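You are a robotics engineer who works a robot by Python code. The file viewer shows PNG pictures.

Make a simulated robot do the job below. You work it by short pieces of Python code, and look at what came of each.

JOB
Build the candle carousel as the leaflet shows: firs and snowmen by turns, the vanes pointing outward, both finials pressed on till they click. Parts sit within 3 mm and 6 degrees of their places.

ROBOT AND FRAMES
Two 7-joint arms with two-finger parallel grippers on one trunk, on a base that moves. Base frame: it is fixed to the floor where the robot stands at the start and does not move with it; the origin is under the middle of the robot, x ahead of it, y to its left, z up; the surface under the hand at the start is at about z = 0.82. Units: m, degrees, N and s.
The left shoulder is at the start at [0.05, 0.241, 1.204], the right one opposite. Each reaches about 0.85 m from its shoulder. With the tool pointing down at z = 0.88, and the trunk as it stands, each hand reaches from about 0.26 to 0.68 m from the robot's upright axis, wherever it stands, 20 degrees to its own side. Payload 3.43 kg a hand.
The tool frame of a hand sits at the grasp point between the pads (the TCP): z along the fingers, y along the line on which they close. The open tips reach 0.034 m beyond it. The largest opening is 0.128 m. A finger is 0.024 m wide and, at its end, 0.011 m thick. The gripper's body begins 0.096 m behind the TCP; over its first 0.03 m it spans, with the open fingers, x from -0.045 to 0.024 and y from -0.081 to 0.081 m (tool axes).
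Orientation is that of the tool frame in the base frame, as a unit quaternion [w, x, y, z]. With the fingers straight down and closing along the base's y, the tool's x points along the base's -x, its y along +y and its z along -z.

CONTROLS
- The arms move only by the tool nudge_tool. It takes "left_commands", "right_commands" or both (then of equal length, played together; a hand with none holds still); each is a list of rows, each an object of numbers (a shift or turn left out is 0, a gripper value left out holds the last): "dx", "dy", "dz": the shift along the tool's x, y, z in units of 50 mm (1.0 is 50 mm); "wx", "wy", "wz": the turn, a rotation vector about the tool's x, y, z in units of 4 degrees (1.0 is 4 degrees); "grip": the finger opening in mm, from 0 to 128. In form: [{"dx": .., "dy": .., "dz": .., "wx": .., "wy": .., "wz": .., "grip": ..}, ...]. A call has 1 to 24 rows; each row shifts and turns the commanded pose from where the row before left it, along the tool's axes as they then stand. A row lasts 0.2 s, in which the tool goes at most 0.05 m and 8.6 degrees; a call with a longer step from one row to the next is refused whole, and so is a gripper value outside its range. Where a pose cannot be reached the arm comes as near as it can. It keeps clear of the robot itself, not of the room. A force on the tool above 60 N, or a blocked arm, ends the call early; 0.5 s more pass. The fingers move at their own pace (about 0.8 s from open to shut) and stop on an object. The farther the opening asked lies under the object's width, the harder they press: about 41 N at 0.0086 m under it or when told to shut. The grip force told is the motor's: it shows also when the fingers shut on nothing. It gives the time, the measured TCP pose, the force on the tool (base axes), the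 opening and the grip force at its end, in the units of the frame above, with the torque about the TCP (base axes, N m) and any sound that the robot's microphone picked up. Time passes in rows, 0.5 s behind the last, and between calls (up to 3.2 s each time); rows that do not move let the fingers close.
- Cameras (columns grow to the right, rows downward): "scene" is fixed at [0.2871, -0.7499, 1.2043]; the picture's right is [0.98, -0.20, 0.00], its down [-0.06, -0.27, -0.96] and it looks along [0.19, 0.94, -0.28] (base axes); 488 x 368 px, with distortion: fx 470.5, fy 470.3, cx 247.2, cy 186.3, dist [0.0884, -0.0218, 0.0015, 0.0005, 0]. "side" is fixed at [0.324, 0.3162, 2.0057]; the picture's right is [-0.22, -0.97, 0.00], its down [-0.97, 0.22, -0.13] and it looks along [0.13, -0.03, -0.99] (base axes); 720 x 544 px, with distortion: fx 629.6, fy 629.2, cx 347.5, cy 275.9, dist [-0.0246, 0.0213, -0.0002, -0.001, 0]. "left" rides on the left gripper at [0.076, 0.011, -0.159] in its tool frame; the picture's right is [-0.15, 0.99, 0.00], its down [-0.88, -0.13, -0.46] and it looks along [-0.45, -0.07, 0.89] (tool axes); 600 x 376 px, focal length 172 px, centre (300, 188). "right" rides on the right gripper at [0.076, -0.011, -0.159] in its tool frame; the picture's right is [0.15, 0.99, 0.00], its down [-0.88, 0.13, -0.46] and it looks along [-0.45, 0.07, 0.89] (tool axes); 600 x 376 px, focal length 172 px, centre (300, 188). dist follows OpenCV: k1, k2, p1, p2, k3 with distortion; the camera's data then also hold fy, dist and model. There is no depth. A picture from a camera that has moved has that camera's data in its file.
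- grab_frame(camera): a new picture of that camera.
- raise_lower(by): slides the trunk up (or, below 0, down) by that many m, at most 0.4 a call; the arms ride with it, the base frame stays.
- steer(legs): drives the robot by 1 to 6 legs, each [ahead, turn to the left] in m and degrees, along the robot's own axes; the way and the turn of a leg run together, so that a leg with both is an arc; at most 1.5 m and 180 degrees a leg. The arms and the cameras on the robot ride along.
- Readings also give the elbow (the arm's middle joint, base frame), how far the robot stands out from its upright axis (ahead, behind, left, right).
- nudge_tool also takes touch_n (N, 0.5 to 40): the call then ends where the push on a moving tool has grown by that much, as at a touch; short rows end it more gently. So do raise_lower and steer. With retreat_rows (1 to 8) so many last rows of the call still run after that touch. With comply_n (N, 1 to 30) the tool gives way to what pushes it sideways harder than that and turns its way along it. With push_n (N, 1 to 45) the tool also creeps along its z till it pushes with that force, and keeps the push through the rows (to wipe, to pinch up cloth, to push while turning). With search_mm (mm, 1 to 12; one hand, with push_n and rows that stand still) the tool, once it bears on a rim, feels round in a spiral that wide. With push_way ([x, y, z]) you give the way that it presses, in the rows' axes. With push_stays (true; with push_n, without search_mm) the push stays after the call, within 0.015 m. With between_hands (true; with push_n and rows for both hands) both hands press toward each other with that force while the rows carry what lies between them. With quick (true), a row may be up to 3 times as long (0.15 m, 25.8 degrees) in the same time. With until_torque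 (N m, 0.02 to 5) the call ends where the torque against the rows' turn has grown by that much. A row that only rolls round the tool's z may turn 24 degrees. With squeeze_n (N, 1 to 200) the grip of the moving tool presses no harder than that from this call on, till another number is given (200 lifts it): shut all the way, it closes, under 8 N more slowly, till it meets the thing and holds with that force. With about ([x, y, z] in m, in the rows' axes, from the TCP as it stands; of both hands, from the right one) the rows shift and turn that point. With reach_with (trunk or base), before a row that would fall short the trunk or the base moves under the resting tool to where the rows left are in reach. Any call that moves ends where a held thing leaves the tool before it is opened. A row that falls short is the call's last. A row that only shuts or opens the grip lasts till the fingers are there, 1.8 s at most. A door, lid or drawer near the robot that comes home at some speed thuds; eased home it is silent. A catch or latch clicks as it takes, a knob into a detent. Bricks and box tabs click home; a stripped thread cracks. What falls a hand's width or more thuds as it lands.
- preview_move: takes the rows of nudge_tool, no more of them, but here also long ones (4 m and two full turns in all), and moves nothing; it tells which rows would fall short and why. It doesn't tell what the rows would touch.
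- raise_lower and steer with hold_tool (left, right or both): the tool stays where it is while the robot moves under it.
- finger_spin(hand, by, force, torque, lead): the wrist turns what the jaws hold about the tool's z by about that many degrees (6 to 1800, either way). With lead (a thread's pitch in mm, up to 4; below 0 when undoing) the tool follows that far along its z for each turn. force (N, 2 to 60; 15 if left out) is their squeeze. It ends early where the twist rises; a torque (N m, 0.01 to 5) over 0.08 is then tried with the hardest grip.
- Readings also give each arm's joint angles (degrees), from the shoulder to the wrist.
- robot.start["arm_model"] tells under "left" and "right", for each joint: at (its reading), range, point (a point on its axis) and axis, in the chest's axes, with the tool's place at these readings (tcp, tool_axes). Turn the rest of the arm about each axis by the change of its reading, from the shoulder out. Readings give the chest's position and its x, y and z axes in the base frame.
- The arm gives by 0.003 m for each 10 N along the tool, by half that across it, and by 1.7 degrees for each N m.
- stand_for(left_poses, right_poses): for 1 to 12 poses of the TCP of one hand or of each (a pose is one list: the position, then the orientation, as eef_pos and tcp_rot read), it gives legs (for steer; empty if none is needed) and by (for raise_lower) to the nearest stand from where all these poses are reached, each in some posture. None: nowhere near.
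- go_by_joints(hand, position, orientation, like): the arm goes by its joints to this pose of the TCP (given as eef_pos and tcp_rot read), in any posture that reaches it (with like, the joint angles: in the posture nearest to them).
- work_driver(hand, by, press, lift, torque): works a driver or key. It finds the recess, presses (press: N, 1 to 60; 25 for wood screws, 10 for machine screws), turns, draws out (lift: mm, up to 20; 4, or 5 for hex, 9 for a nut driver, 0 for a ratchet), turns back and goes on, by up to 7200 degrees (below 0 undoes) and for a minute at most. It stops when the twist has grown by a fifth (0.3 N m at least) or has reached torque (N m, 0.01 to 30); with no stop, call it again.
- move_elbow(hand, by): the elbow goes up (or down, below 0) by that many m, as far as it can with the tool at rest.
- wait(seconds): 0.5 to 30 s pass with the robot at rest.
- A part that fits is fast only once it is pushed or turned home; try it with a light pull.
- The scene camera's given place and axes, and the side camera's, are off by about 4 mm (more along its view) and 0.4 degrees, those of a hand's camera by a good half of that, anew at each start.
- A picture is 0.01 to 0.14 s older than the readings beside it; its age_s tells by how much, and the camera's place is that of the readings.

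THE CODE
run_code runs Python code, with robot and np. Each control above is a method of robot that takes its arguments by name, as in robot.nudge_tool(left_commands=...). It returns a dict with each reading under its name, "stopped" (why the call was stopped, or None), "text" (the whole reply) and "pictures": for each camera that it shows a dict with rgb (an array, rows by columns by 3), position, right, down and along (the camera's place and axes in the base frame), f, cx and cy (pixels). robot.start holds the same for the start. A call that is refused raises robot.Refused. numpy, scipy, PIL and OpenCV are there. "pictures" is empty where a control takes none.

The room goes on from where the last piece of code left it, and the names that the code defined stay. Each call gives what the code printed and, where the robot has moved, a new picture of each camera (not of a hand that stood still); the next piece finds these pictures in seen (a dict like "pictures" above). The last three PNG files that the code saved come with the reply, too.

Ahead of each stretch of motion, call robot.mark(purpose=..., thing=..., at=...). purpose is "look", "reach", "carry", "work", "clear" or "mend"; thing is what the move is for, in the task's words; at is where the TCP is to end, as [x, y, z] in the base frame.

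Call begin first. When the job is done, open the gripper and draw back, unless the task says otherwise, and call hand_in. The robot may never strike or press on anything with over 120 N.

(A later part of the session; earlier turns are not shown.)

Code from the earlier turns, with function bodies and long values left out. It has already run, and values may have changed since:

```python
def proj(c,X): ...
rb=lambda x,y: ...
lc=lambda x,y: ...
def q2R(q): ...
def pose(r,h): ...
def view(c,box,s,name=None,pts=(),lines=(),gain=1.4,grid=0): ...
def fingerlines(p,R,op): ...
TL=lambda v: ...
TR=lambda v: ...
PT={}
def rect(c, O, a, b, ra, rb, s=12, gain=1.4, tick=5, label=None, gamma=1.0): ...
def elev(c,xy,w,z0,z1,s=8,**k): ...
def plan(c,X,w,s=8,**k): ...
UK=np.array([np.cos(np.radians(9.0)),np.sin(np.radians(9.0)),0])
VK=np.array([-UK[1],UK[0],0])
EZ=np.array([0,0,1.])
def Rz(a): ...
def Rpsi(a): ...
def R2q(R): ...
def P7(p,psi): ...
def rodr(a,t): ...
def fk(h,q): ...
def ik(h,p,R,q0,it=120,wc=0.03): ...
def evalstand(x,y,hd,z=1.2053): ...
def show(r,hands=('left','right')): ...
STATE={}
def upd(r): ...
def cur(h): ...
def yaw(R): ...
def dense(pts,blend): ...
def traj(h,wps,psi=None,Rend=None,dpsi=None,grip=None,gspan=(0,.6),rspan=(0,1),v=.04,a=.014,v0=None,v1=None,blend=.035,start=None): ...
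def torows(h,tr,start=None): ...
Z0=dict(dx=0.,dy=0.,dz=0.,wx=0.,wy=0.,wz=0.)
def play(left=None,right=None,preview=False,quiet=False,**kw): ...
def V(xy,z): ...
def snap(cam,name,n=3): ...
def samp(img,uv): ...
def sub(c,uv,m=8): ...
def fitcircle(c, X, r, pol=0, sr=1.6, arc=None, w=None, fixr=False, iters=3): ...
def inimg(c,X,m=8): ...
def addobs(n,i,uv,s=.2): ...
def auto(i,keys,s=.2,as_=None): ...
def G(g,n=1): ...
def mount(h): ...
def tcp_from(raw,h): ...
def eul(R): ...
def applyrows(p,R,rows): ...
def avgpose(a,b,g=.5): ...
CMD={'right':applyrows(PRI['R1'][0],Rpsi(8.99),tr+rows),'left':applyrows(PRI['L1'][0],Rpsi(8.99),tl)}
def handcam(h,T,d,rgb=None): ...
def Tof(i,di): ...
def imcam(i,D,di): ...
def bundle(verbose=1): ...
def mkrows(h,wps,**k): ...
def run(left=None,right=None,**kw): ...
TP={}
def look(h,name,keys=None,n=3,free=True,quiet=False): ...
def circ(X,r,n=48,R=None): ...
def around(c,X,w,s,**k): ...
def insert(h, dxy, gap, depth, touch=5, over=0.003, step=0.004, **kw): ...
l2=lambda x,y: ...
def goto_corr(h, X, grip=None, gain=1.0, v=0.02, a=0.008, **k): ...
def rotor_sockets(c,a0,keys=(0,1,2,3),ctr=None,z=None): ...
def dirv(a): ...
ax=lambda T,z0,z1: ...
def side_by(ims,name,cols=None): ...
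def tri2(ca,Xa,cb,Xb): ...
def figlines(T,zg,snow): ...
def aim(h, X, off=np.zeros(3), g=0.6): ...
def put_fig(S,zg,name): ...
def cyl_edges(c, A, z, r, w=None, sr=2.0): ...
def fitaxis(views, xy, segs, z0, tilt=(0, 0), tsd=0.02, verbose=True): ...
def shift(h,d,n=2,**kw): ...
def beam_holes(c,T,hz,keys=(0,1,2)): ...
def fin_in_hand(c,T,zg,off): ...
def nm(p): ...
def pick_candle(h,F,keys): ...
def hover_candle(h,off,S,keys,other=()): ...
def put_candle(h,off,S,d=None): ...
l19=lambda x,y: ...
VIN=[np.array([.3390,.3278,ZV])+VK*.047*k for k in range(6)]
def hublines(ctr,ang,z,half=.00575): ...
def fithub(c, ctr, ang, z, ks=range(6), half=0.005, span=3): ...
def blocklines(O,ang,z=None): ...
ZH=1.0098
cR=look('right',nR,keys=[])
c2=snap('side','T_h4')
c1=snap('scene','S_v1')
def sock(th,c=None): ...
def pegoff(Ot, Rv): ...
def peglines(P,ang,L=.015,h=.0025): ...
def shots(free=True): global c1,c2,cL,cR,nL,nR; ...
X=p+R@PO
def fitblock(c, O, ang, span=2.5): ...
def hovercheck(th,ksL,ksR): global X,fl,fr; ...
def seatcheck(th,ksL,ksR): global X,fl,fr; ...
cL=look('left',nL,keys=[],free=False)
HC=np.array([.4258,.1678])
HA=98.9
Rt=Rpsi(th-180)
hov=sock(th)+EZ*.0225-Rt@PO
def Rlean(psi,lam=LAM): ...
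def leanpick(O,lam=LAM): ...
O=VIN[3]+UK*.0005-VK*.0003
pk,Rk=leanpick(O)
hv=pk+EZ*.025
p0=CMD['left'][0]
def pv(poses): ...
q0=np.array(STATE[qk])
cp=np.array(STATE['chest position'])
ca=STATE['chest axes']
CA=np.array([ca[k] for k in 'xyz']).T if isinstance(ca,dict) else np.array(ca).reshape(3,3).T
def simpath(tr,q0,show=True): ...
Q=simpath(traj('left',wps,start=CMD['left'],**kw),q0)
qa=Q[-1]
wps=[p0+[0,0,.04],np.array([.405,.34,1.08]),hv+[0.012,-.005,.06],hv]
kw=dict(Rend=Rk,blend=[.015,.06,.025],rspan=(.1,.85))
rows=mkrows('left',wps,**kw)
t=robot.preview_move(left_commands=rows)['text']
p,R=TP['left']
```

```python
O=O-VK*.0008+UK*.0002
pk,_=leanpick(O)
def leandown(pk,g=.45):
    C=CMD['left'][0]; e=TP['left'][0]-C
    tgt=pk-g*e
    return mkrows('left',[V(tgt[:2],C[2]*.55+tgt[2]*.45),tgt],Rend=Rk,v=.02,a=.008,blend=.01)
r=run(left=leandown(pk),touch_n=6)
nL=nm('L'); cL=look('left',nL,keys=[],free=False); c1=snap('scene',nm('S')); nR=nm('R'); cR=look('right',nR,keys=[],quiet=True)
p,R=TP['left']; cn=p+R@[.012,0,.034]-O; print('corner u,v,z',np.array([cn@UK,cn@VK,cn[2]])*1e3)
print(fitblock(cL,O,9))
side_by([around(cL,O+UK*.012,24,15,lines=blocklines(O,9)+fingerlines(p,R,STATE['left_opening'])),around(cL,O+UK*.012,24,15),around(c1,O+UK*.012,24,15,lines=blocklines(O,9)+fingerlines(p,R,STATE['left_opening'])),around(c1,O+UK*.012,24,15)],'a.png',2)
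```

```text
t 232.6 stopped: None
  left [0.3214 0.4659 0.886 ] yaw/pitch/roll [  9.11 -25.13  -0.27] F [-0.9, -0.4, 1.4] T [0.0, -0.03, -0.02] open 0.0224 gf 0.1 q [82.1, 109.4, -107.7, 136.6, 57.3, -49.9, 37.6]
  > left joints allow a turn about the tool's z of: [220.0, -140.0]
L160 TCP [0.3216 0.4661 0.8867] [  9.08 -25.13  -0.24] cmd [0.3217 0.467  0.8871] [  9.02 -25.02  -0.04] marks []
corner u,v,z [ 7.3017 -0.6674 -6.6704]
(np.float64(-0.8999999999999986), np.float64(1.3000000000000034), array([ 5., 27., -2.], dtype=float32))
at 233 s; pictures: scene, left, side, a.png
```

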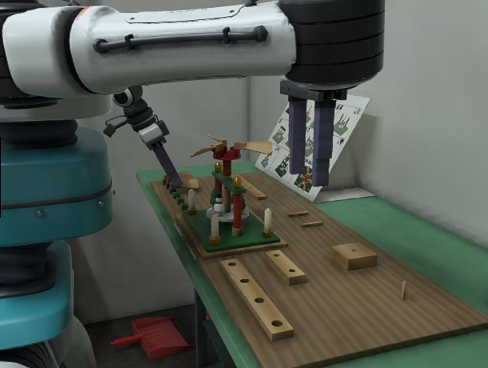

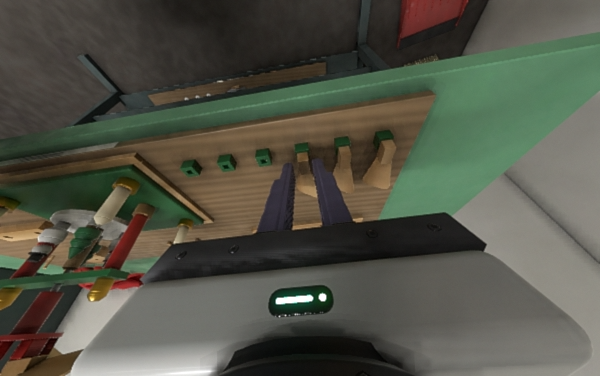

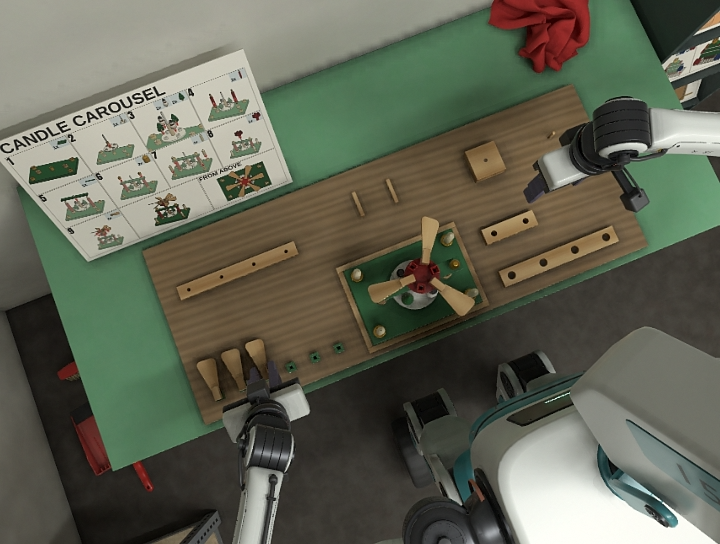

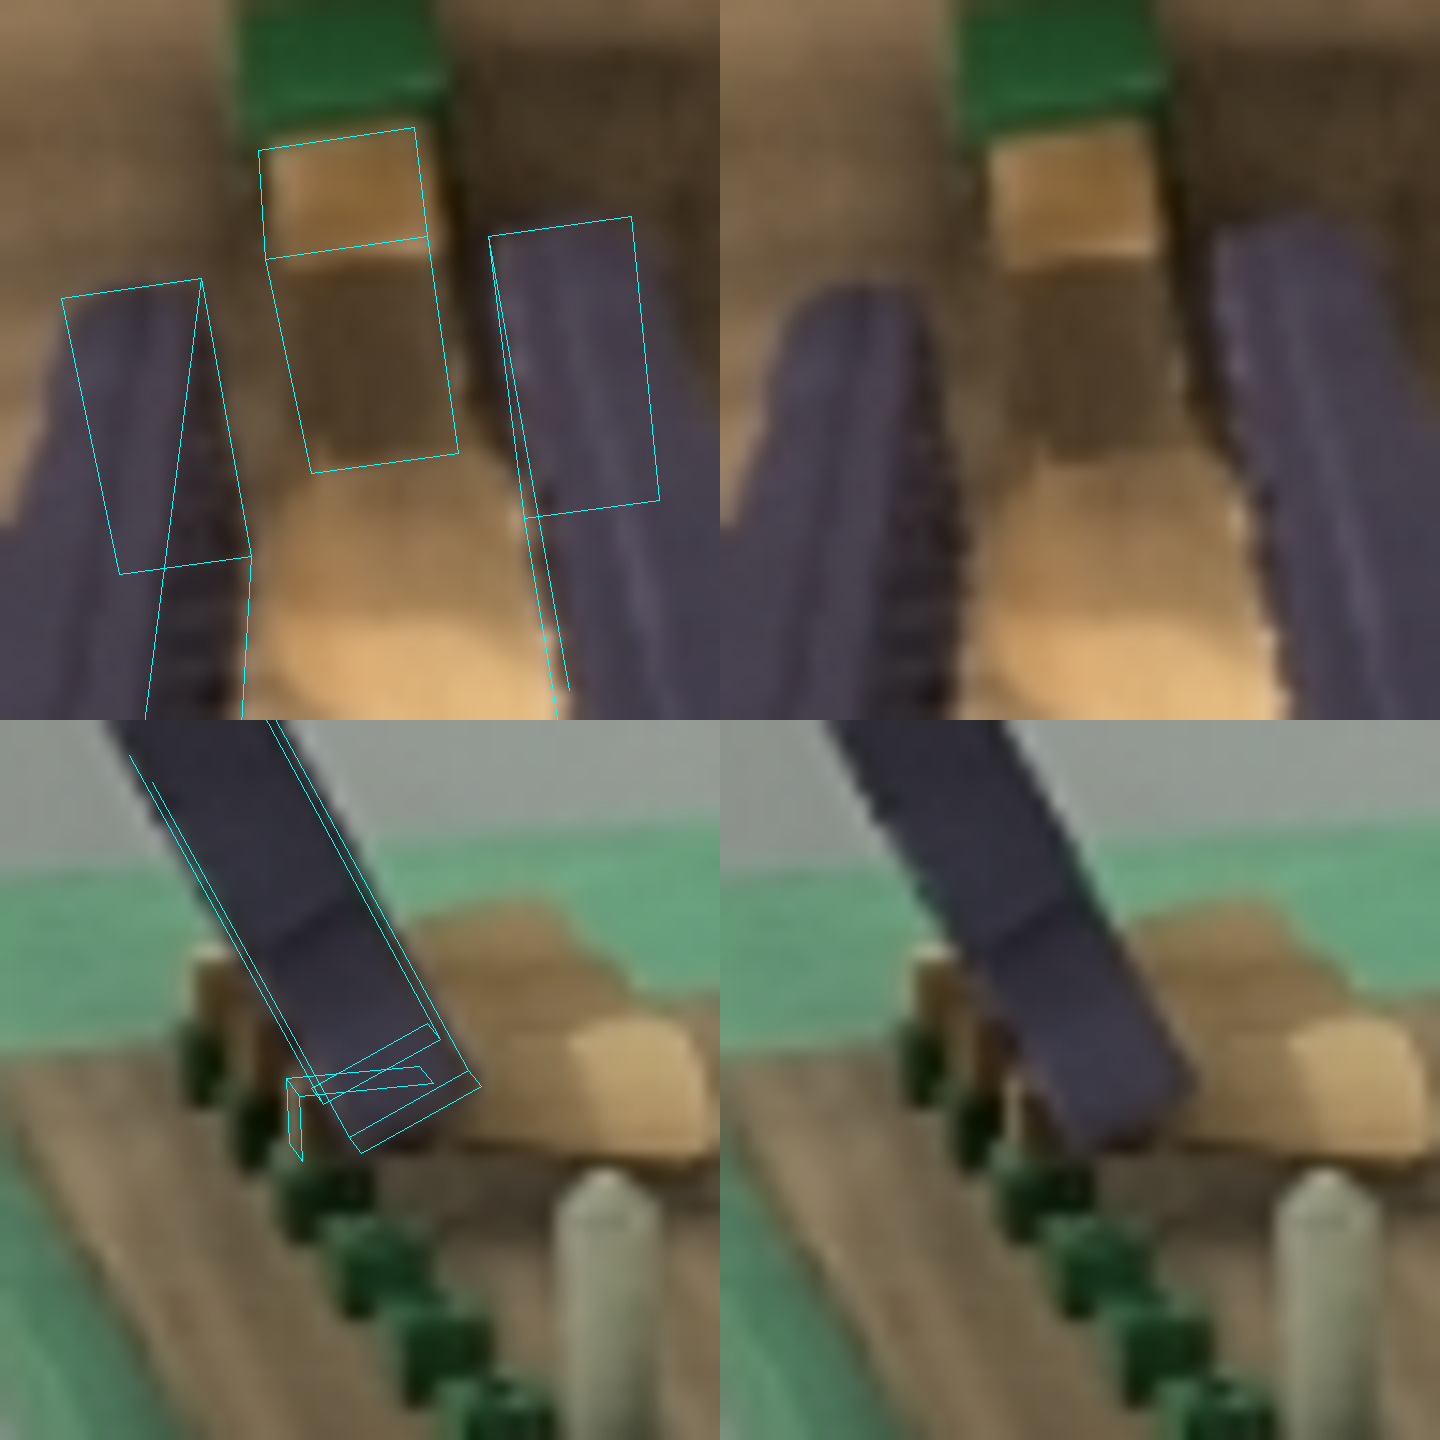

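```python
O=O+VK*.0007
rows=[dict(Z0,dy=.0012/.05)]+G(0)
r=run(left=rows,squeeze_n=18)
nL=nm('L'); cL=look('left',nL,keys=[],free=False)
p,R=TP['left']
Rv=Rk.T@np.stack([UK,VK,EZ],1)
Ot=R.T@(O-p); print(Ot*1e3); Ot[1]=0; PO=pegoff(Ot,Rv)
side_by([around(cL,O+UK*.012,24,15,lines=blocklines(p+R@Ot,9)),around(cL,O+UK*.012,24,15)],'a.png',2)
HC=np.array([.4256,.1702]); HA=98.3
def carryplan(th,dps,via,rs=(.1,.85)):
    global hov,Rt,rows
    Rt=Rlean(th); hov=sock(th)+EZ*.0215-Rt@PO; p0=CMD['left'][0]
    w=[p0+[0,0,.05]]+via(hov)+[hov+EZ*.012,hov]
    kw=dict(Rend=Rt,dpsi=dps,blend=[.02,.07,.02,.006],rspan=rs)
    rows=mkrows('left',w,**kw); tr=traj('left',w,start=CMD['left'],**kw)
    for p,R,g in tr:
        pts=np.array([p+R@(Ot+Rv@q) for q in([.006,0,-.026],[.076,-.014,-.015],[.076,.014,-.002])])
        print(p.round(3),eul(R).round(0),'low',pts[:,2].round(3),'dist',np.linalg.norm(pts[:,:2]-HC,axis=1).round(3))
    print(len(rows),robot.preview_move(left_commands=rows[:24])['text'])
th=HA+180
carryplan(th,(th-360)-9,lambda hov:[np.array([.42,.38,1.085]),V(hov[:2]+[0,.04],hov[2]+.028)])
```

```text
t 234.0 stopped: None
  left [0.3215 0.4683 0.8882] yaw/pitch/roll [  9.21 -25.24  -0.18] F [0.2, -0.2, 2.5] T [0.02, -0.02, 0.02] open 0.0118 gf 16.0 q [82.1, 109.6, -107.4, 136.5, 57.5, -49.8, 37.3]
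  > left joints allow a turn about the tool's z of: [220.0, -160.0]
L163 TCP [0.3218 0.4684 0.8882] [  9.19 -25.24  -0.2 ] cmd [0.3215 0.4682 0.8873] [  9.04 -25.05  -0.06] marks []
[16.9697 -0.8574 25.9055]
[0.321 0.468 0.9  ] [  9. -25.  -0.] low [0.844 0.855 0.868] dist [0.315 0.297 0.325]
[0.322 0.468 0.926] [  9. -25.  -0.] low [0.869 0.88  0.893] dist [0.315 0.297 0.325]
[0.332 0.459 0.953] [  3. -25.  -0.] low [0.897 0.908 0.921] dist [0.303 0.28  0.308]
[0.347 0.445 0.976] [ -4. -25.  -0.] low [0.919 0.931 0.944] dist [0.285 0.256 0.283]
[0.363 0.431 0.999] [-12. -25.  -0.] low [0.942 0.953 0.966] dist [0.268 0.233 0.26 ]
[0.378 0.418 1.022] [-20. -25.  -0.] low [0.965 0.976 0.989] dist [0.251 0.211 0.238]
[0.393 0.403 1.044] [-28. -25.  -0.] low [0.988 0.999 1.012] dist [0.235 0.189 0.216]
[0.406 0.384 1.064] [-35. -25.  -0.] low [1.007 1.018 1.031] dist [0.214 0.164 0.19 ]
[0.416 0.359 1.079] [-43. -25.  -0.] low [1.022 1.033 1.046] dist [0.188 0.134 0.159]
[0.421 0.331 1.088] [-51. -25.  -0.] low [1.032 1.043 1.056] dist [0.159 0.101 0.125]
[0.424 0.301 1.092] [-59. -25.  -0.] low [1.035 1.047 1.06 ] dist [0.129 0.066 0.09 ]
[0.425 0.27  1.095] [-66. -25.   0.] low [1.038 1.049 1.062] dist [0.099 0.033 0.057]
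[0.426 0.24  1.098] [-74. -25.   0.] low [1.041 1.052 1.065] dist [0.068 0.008 0.034]
[0.428 0.209 1.1  ] [-82. -25.   0.] low [1.044 1.055 1.068] dist [0.037 0.034 0.04 ]
[0.428 0.174 1.095] [-82. -25.  -0.] low [1.039 1.05  1.063] dist [0.004 0.069 0.07 ]
[0.428 0.153 1.085] [-82. -25.  -0.] low [1.029 1.04  1.053] dist [0.019 0.091 0.091]
[0.428 0.151 1.074] [-82. -25.  -0.] low [1.017 1.028 1.041] dist [0.021 0.092 0.092]
17 every row is in reach
at 234 s; pictures: scene, left, side, a.png
```

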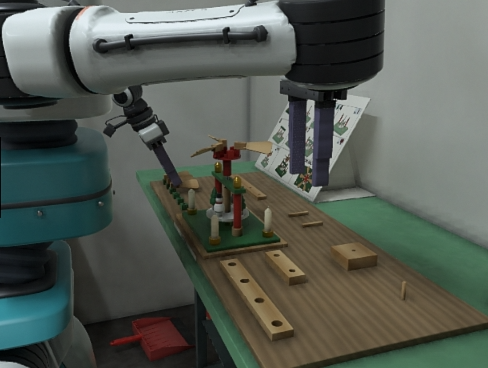

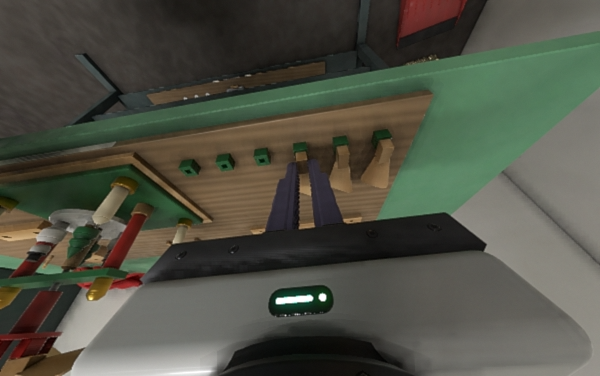

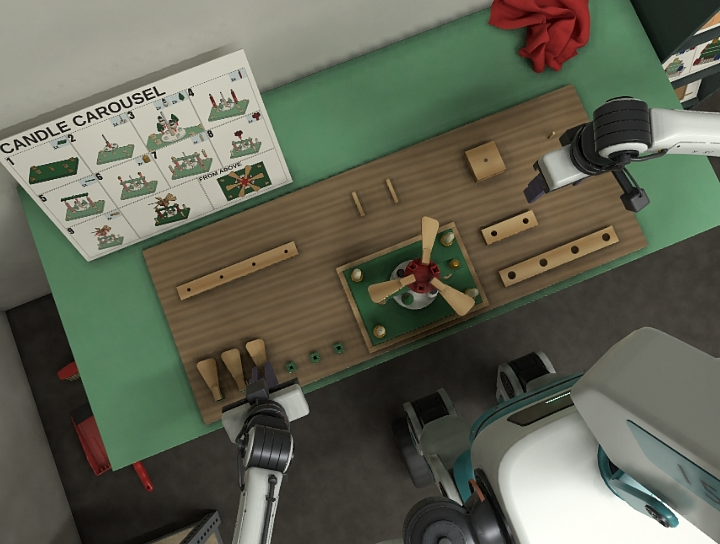

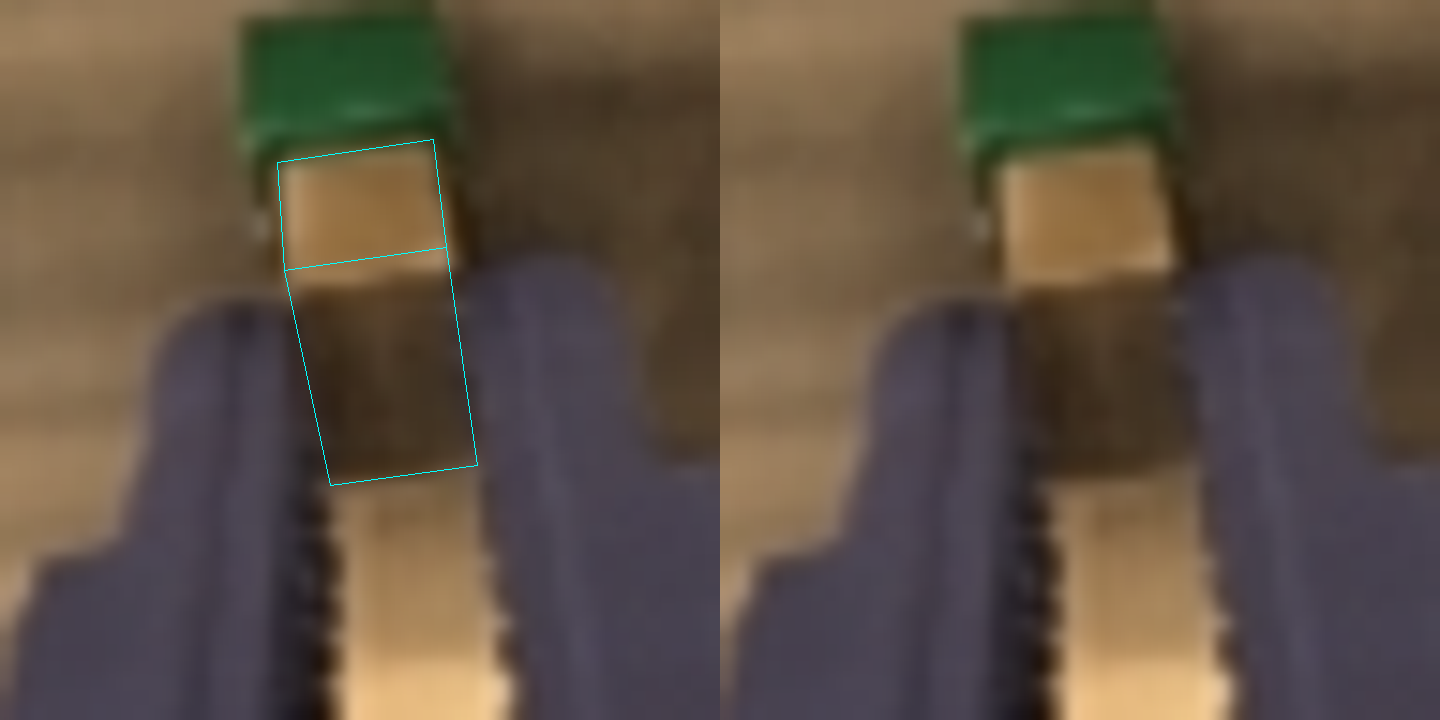

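```python
c1=snap('scene',nm('S'),n=8); c2=snap('side',nm('T'),n=8); nR=nm('R'); cR=look('right',nR,keys=[],quiet=True,n=6)
p,R=TP['left']; cn=p+R@[.012,0,.034]-O; print('corner u,v,z',np.array([cn@UK,cn@VK,cn[2]])*1e3)
print(proj(cR,O))
side_by([rect(c1,O-VK*.006,UK,EZ,(-15,45),(-25,25),14,gain=2.5),around(c2,O+UK*.03,26,14),around(cR,O+UK*.012,26,14,gain=2),around(cL,O+UK*.02,36,10,gain=2)],'a.png',2)
```

```text
corner u,v,z [ 7.9452  0.8555 -5.2054]
[[602.6947 127.2192]]
at 234 s; pictures: a.png
```

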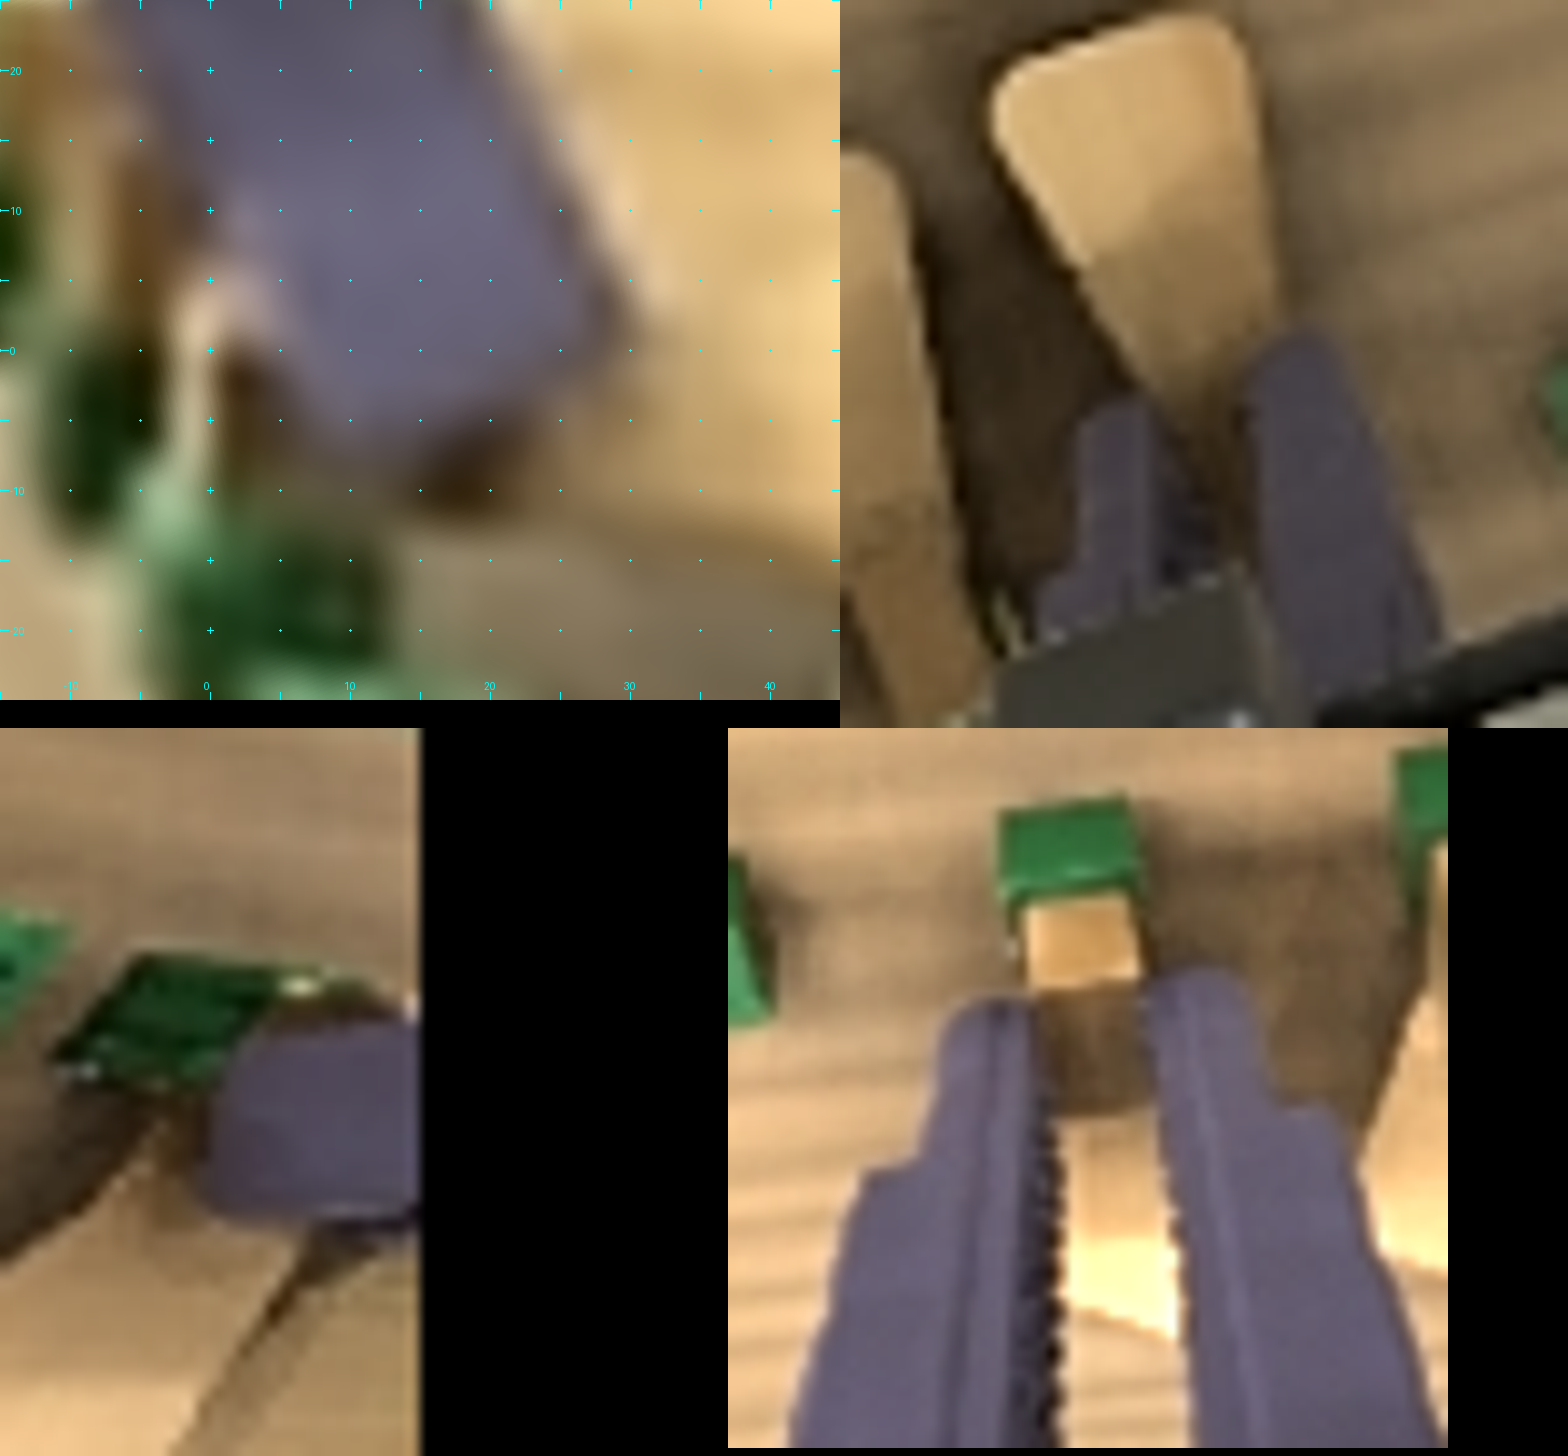

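```python
robot.mark(purpose='carry',thing='vane',at=[float(hov[0]),float(hov[1]),float(hov[2]-.0215)])
cLold=cL; pO,RO=TP['left']
r=shift('left',[0,0,.009],n=2)
nL=nm('L'); cL=look('left',nL,keys=[]); c1=snap('scene',nm('S'),n=6)
p,R=TP['left']
side_by([view(cLold,(280,135,330,205),11,gain=2,lines=blocklines(pO+RO@Ot,9)),view(cL,(280,135,330,205),11,gain=2,lines=blocklines(p+R@Ot,9)),rect(c1,O-VK*.006,UK,EZ,(-15,85),(-25,35),11,gain=2.2)],'a.png',2)
```

```text
t 235.2 stopped: None
  left [0.3211 0.4678 0.8959] yaw/pitch/roll [  9.05 -24.92  -0.  ] F [-0.1, -0.2, 0.0] T [0.0, -0.01, 0.02] open 0.0114 gf 17.0 q [82.2, 110.1, -105.5, 137.2, 59.4, -51.6, 36.4]
  > left joints allow a turn about the tool's z of: [220.0, -140.0]
L167 TCP [0.321  0.4676 0.8957] [  8.98 -24.94   0.04] cmd [0.3214 0.4681 0.8962] [  9.05 -25.03  -0.05] marks []
at 235 s; pictures: scene, left, side, a.png
```

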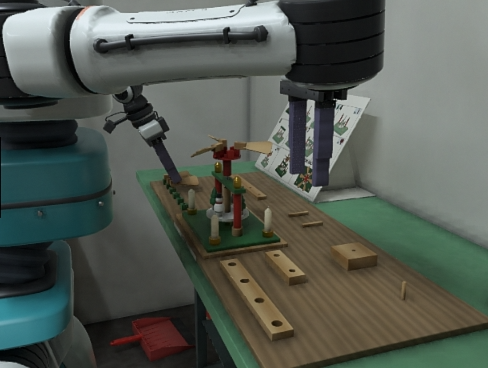

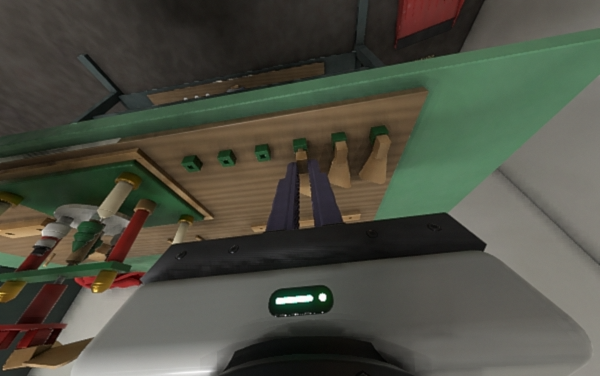

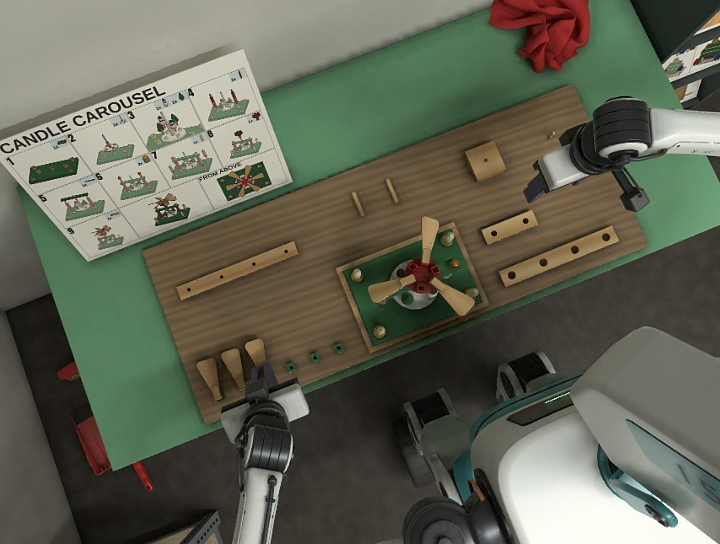

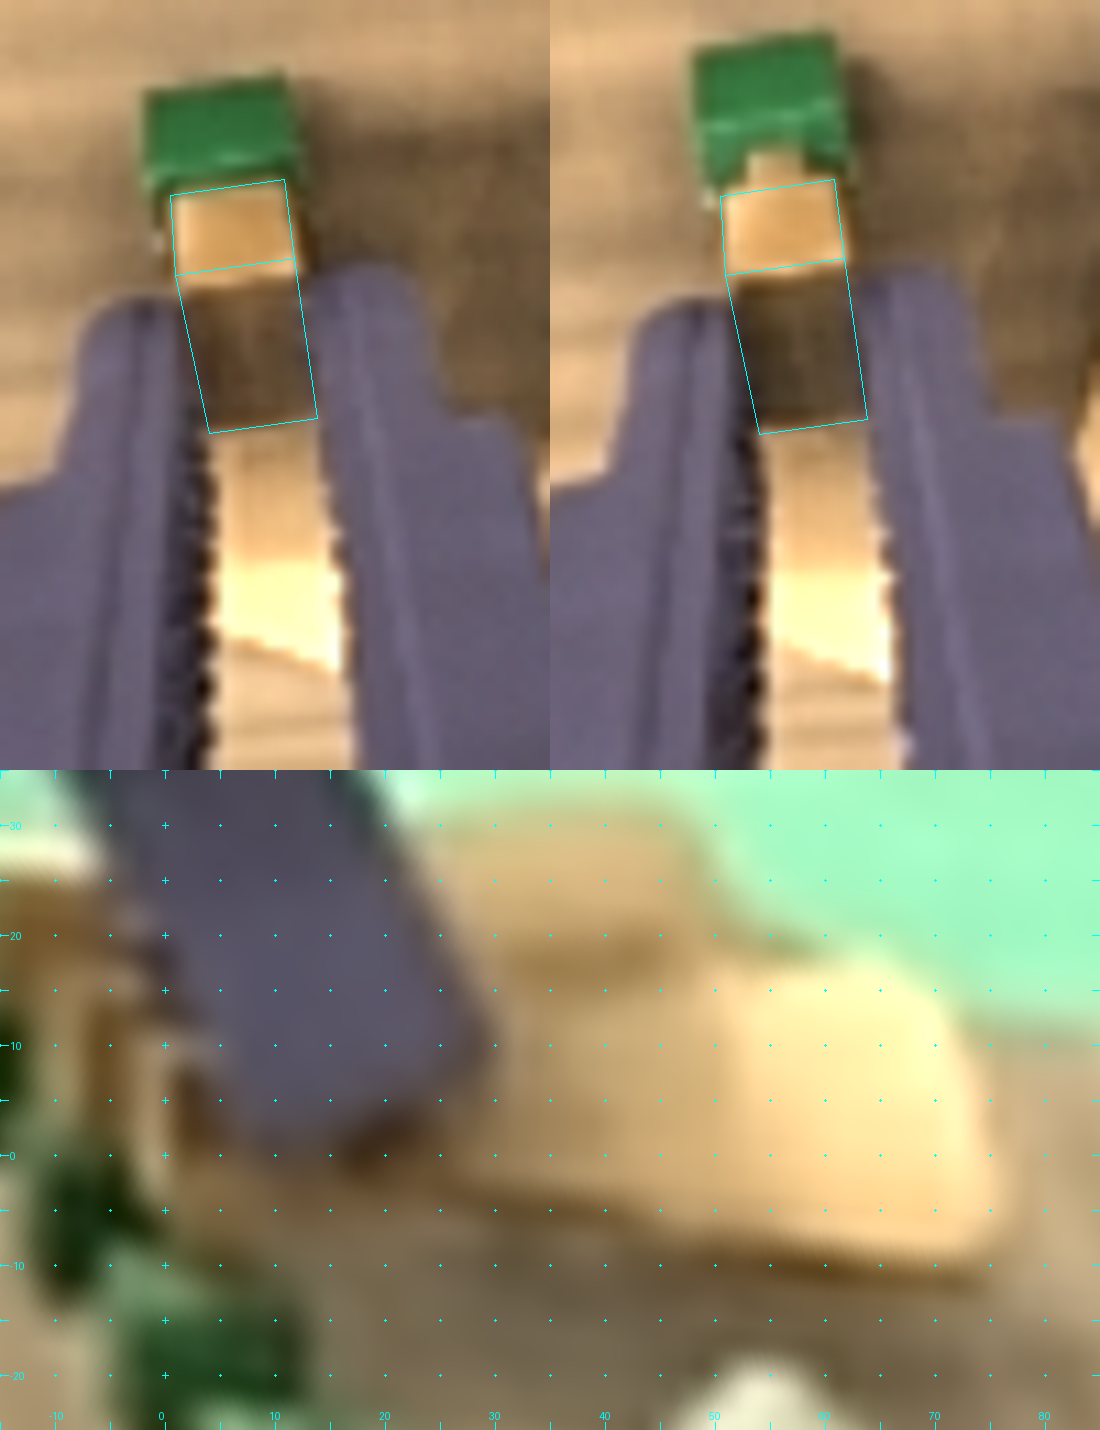

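```python
def carryplan(th,dps,via,rs=(.1,.85),up=.05,show=False):
    global hov,Rt,rows
    Rt=Rlean(th); hov=sock(th)+EZ*.0215-Rt@PO; p0=CMD['left'][0]
    w=[p0+[0,0,up]]+via(hov)+[hov+EZ*.012,hov]
    kw=dict(Rend=Rt,dpsi=dps,blend=[.02,.07,.02,.006],rspan=rs)
    rows=mkrows('left',w,**kw); tr=traj('left',w,start=CMD['left'],**kw)
    for p,R,g in tr:
        pts=np.array([p+R@(Ot+Rv@q) for q in([.006,0,-.026],[.076,-.014,-.015],[.076,.014,-.002])])
        if show: print(p.round(3),eul(R).round(0),'low',pts[:,2].round(3),'dist',np.linalg.norm(pts[:,:2]-HC,axis=1).round(3))
    t=robot.preview_move(left_commands=rows[:24])['text']; print(len(rows),t); return 'every row' in t
ok=carryplan(th,(th-360)-yaw(CMD['left'][1]),lambda hov:[np.array([.42,.38,1.09]),V(hov[:2]+[0,.04],hov[2]+.028)],rs=(.08,.85),up=.041)
assert ok
r=run(left=rows)
hovercheck(th,[1,5],[3])
```

```text
16 every row is in reach
t 238.8 stopped: None
  left [0.429  0.1522 1.0735] yaw/pitch/roll [-81.79 -25.14   0.08] F [-0.3, -0.3, 0.1] T [-0.02, 0.0, 0.03] open 0.0113 gf 17.0 q [97.5, 49.1, -81.1, 119.4, 109.6, -76.3, -19.2]
  > left joints allow a turn about the tool's z of: [150.0, -220.0]
L169 TCP [0.4292 0.1521 1.0735] [-81.7  -25.11   0.08] cmd [0.4285 0.1512 1.0739] [-81.71 -25.02   0.01] marks []
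hub L (array([0.4265, 0.1694]), np.float64(98.73315058099726), np.float64(0.8926539421081543)) R (array([0.4244, 0.1691]), np.float64(88.62489222556735), np.float64(0.019239425659179688))
peg root [0.4295 0.1505 1.0308] vane ang -81.7 cmd [0.429  0.1499 1.0311]
 socket-peg by L [  0.2  -1.9 -21. ] ang 278.7
 socket-peg by R [ -5.6  -2.4 -21. ] ang 268.6
at 239 s; pictures: scene, left, side, a.png
```

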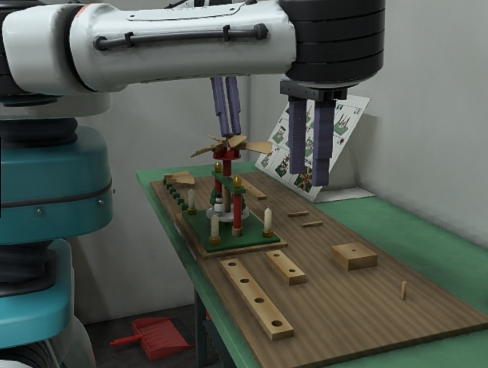

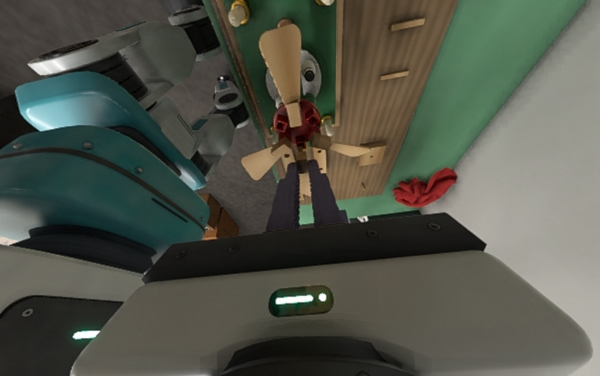

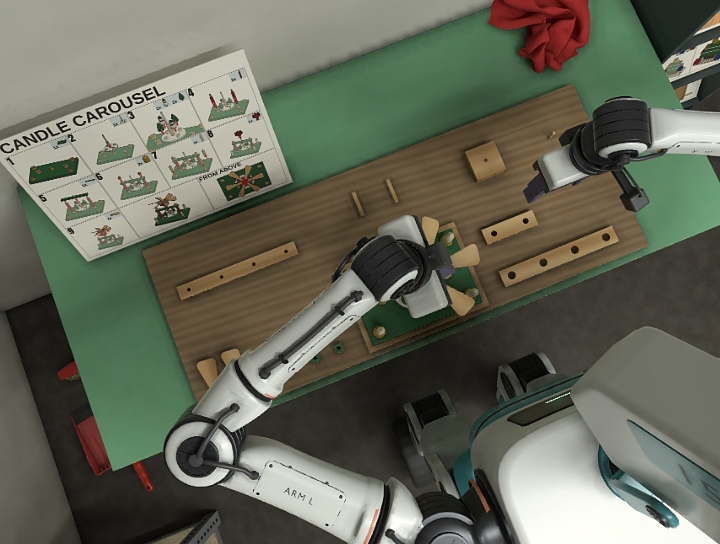

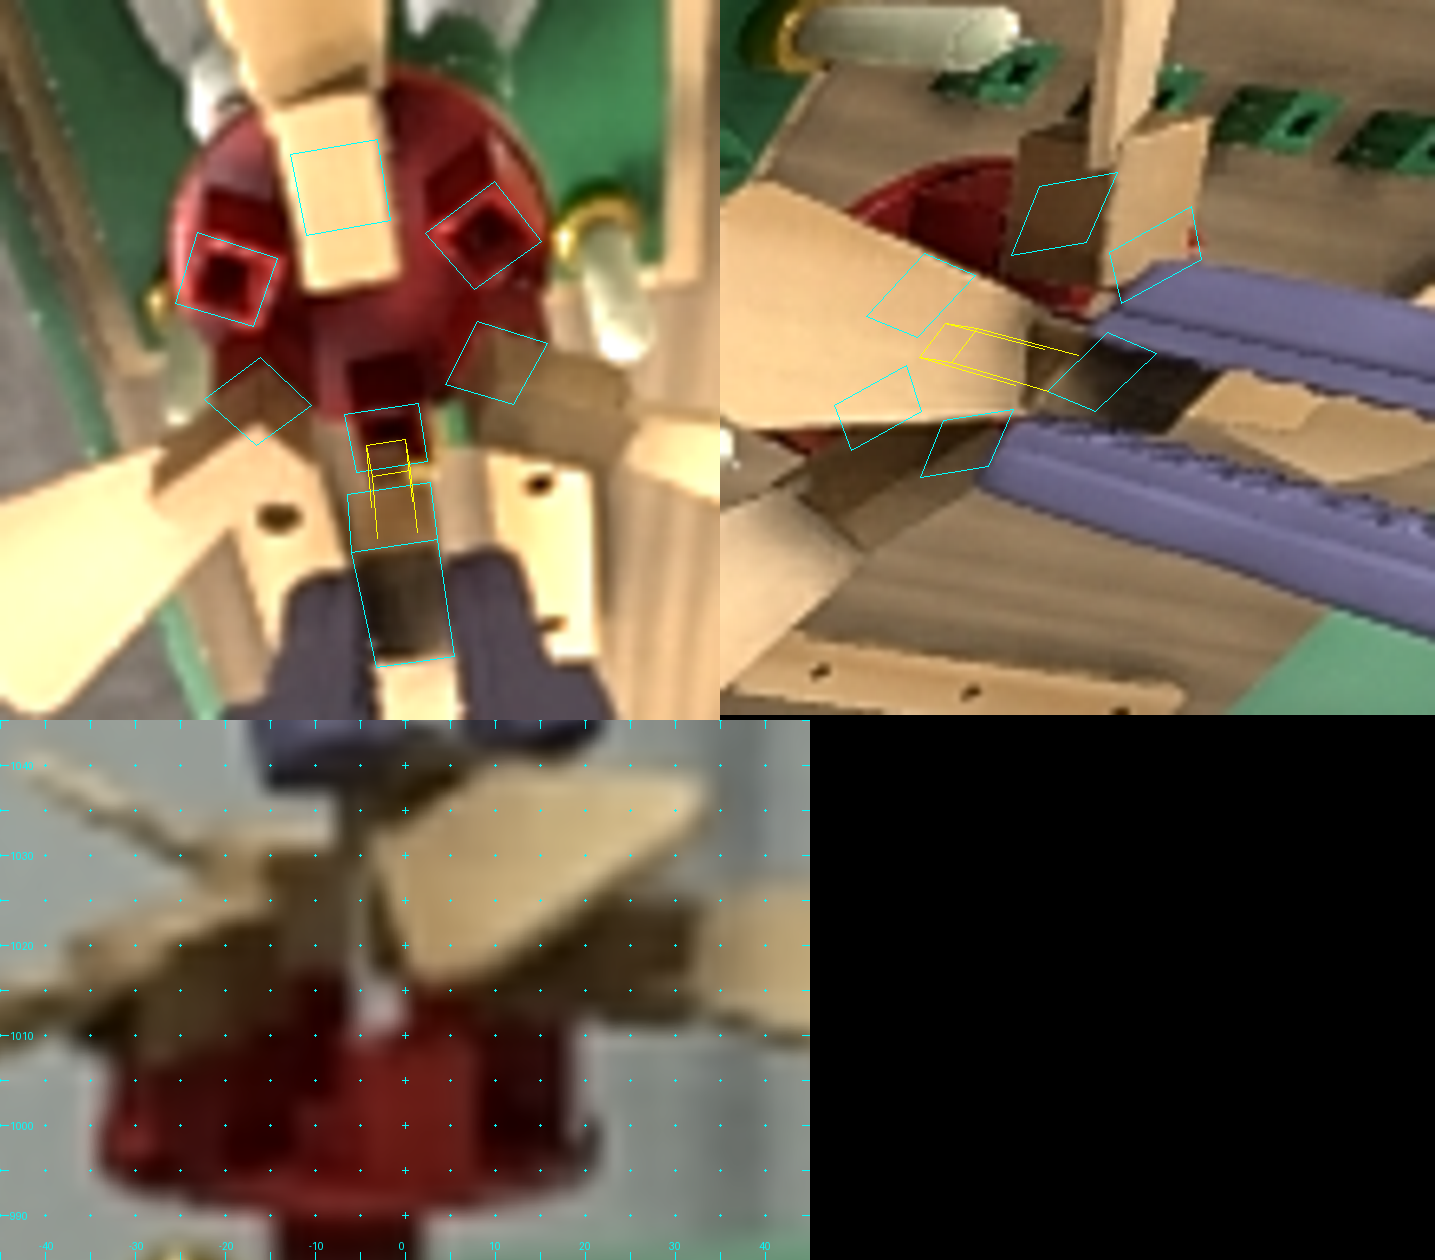

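```python
p,R=TP['left']; ang=-81.7
L=[circ(V(PT[k][:2],.957),.0075) for k in('sockL','sockR')]
print(fithub(cL,HC,HA,ZH,ks=[1,3,5]))
def vanelines(O_,a_,b_,u_):
    Q=[(.020,.0063,-.003),(.066,.014,.001),(.076,.010,-.001),(.076,-.010,-.011),(.066,-.014,-.013),(.020,-.0063,-.009)]
    return [np.array([O_+a_*q[0]+b_*q[1]+u_*q[2] for q in Q])]
Av=R@Rv
vl=vanelines(p+R@Ot,*Av.T)
for k in(0,2,4): vl+=vanelines(V(HC,ZH+.012)+dirv(HA+60*k)*.015,dirv(HA+60*k),dirv(HA+60*k+90),EZ)
side_by([around(cL,V(X[:2],ZH+.008),16,23,gain=2.2),around(cL,V(X[:2],ZH+.008),16,23,gain=2.2,lines=hublines(fl[0],fl[1],ZH)+peglines(X,ang,.0135,.003)+blocklines(p+R@Ot,ang)),
 around(c2,V(HC,ZH)+[0,-.04,0],46,8,lines=vl),around(cR,V(HC,ZH)+[0,-.03,0],62,6,lines=vl+fingerlines(p,R,.0113)+blocklines(p+R@Ot,ang))],'a.png',2)
```

```text
(array([0.4267, 0.1694]), np.float64(99.2253398872212), np.float64(0.7850487232208252))
at 239 s; pictures: a.png
```

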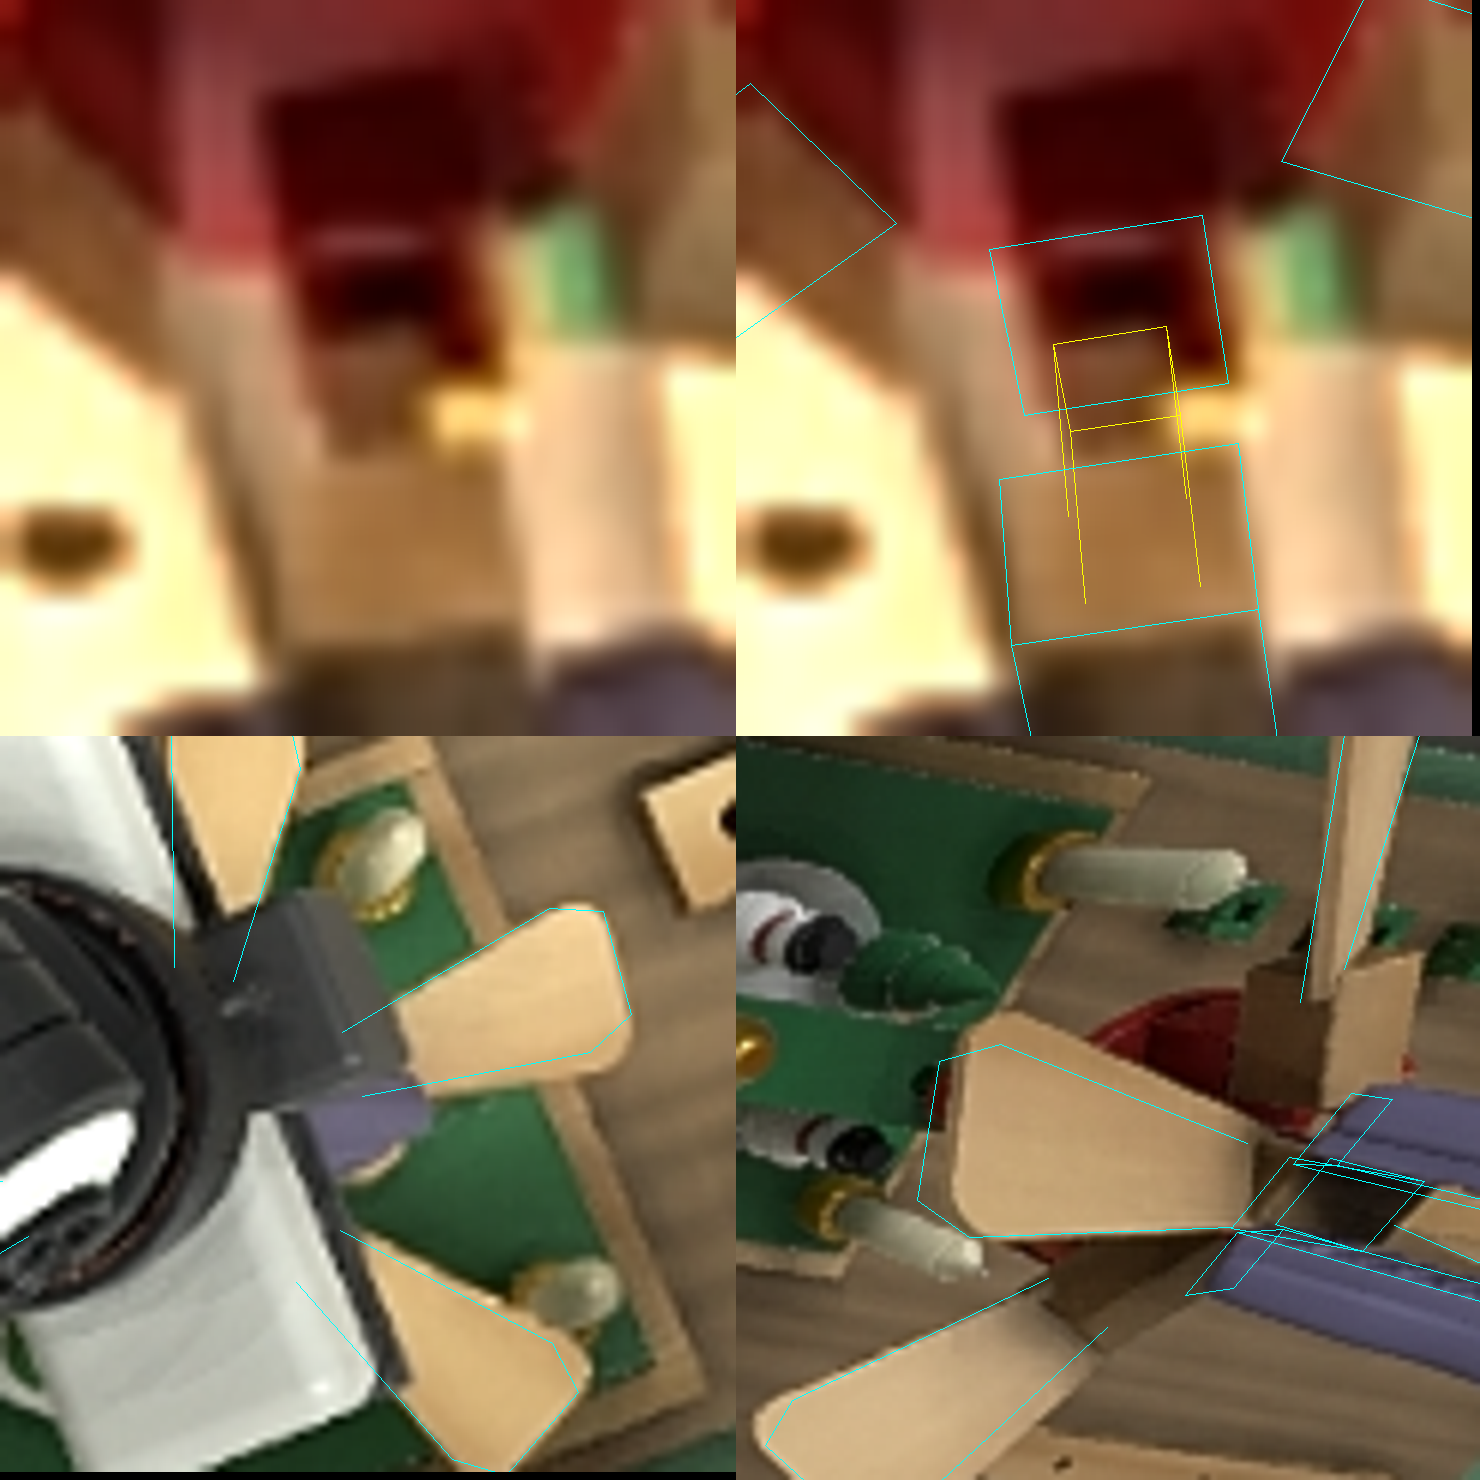

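```python
r=insert('left',[.0007,-.0014],.007,.014,touch=3,over=.003,step=.003)
seatcheck(th,[1,5],[3])
```

```text
t 241.0 stopped: stopped in row 8 (left hand): the force on the tool changed by as much as was asked; the commanded pose now lies on the row's line, as far along as the tool got
  left [0.4313 0.1497 1.0537] yaw/pitch/roll [-81.77 -25.22  -0.01] F [0.3, 0.3, 0.3] T [0.0, -0.01, -0.01] open 0.0113 gf 16.4 q [95.0, 49.1, -82.3, 120.0, 106.8, -74.4, -19.4]
  > left joints allow a turn about the tool's z of: [150.0, -220.0]
  > stopped in row 8 (left hand): the force on the tool changed by as much as was asked; the commanded pose now lies on the row's line, as far along as the tool got
  went down 19.8 mm (seat expected at 21.0)
L173 TCP [0.4312 0.1494 1.0541] [-81.74 -25.22   0.05] cmd [0.43   0.1499 1.0537] [-81.73 -25.1    0.02] marks []
hub L (array([0.4275, 0.1685]), np.float64(99.15964485847236), np.float64(0.7687556743621826))
peg root [0.4314 0.1477 1.0115] socket-peg [-0.6  0.  -1.7]
at 241 s; pictures: scene, left, side, a.png
```

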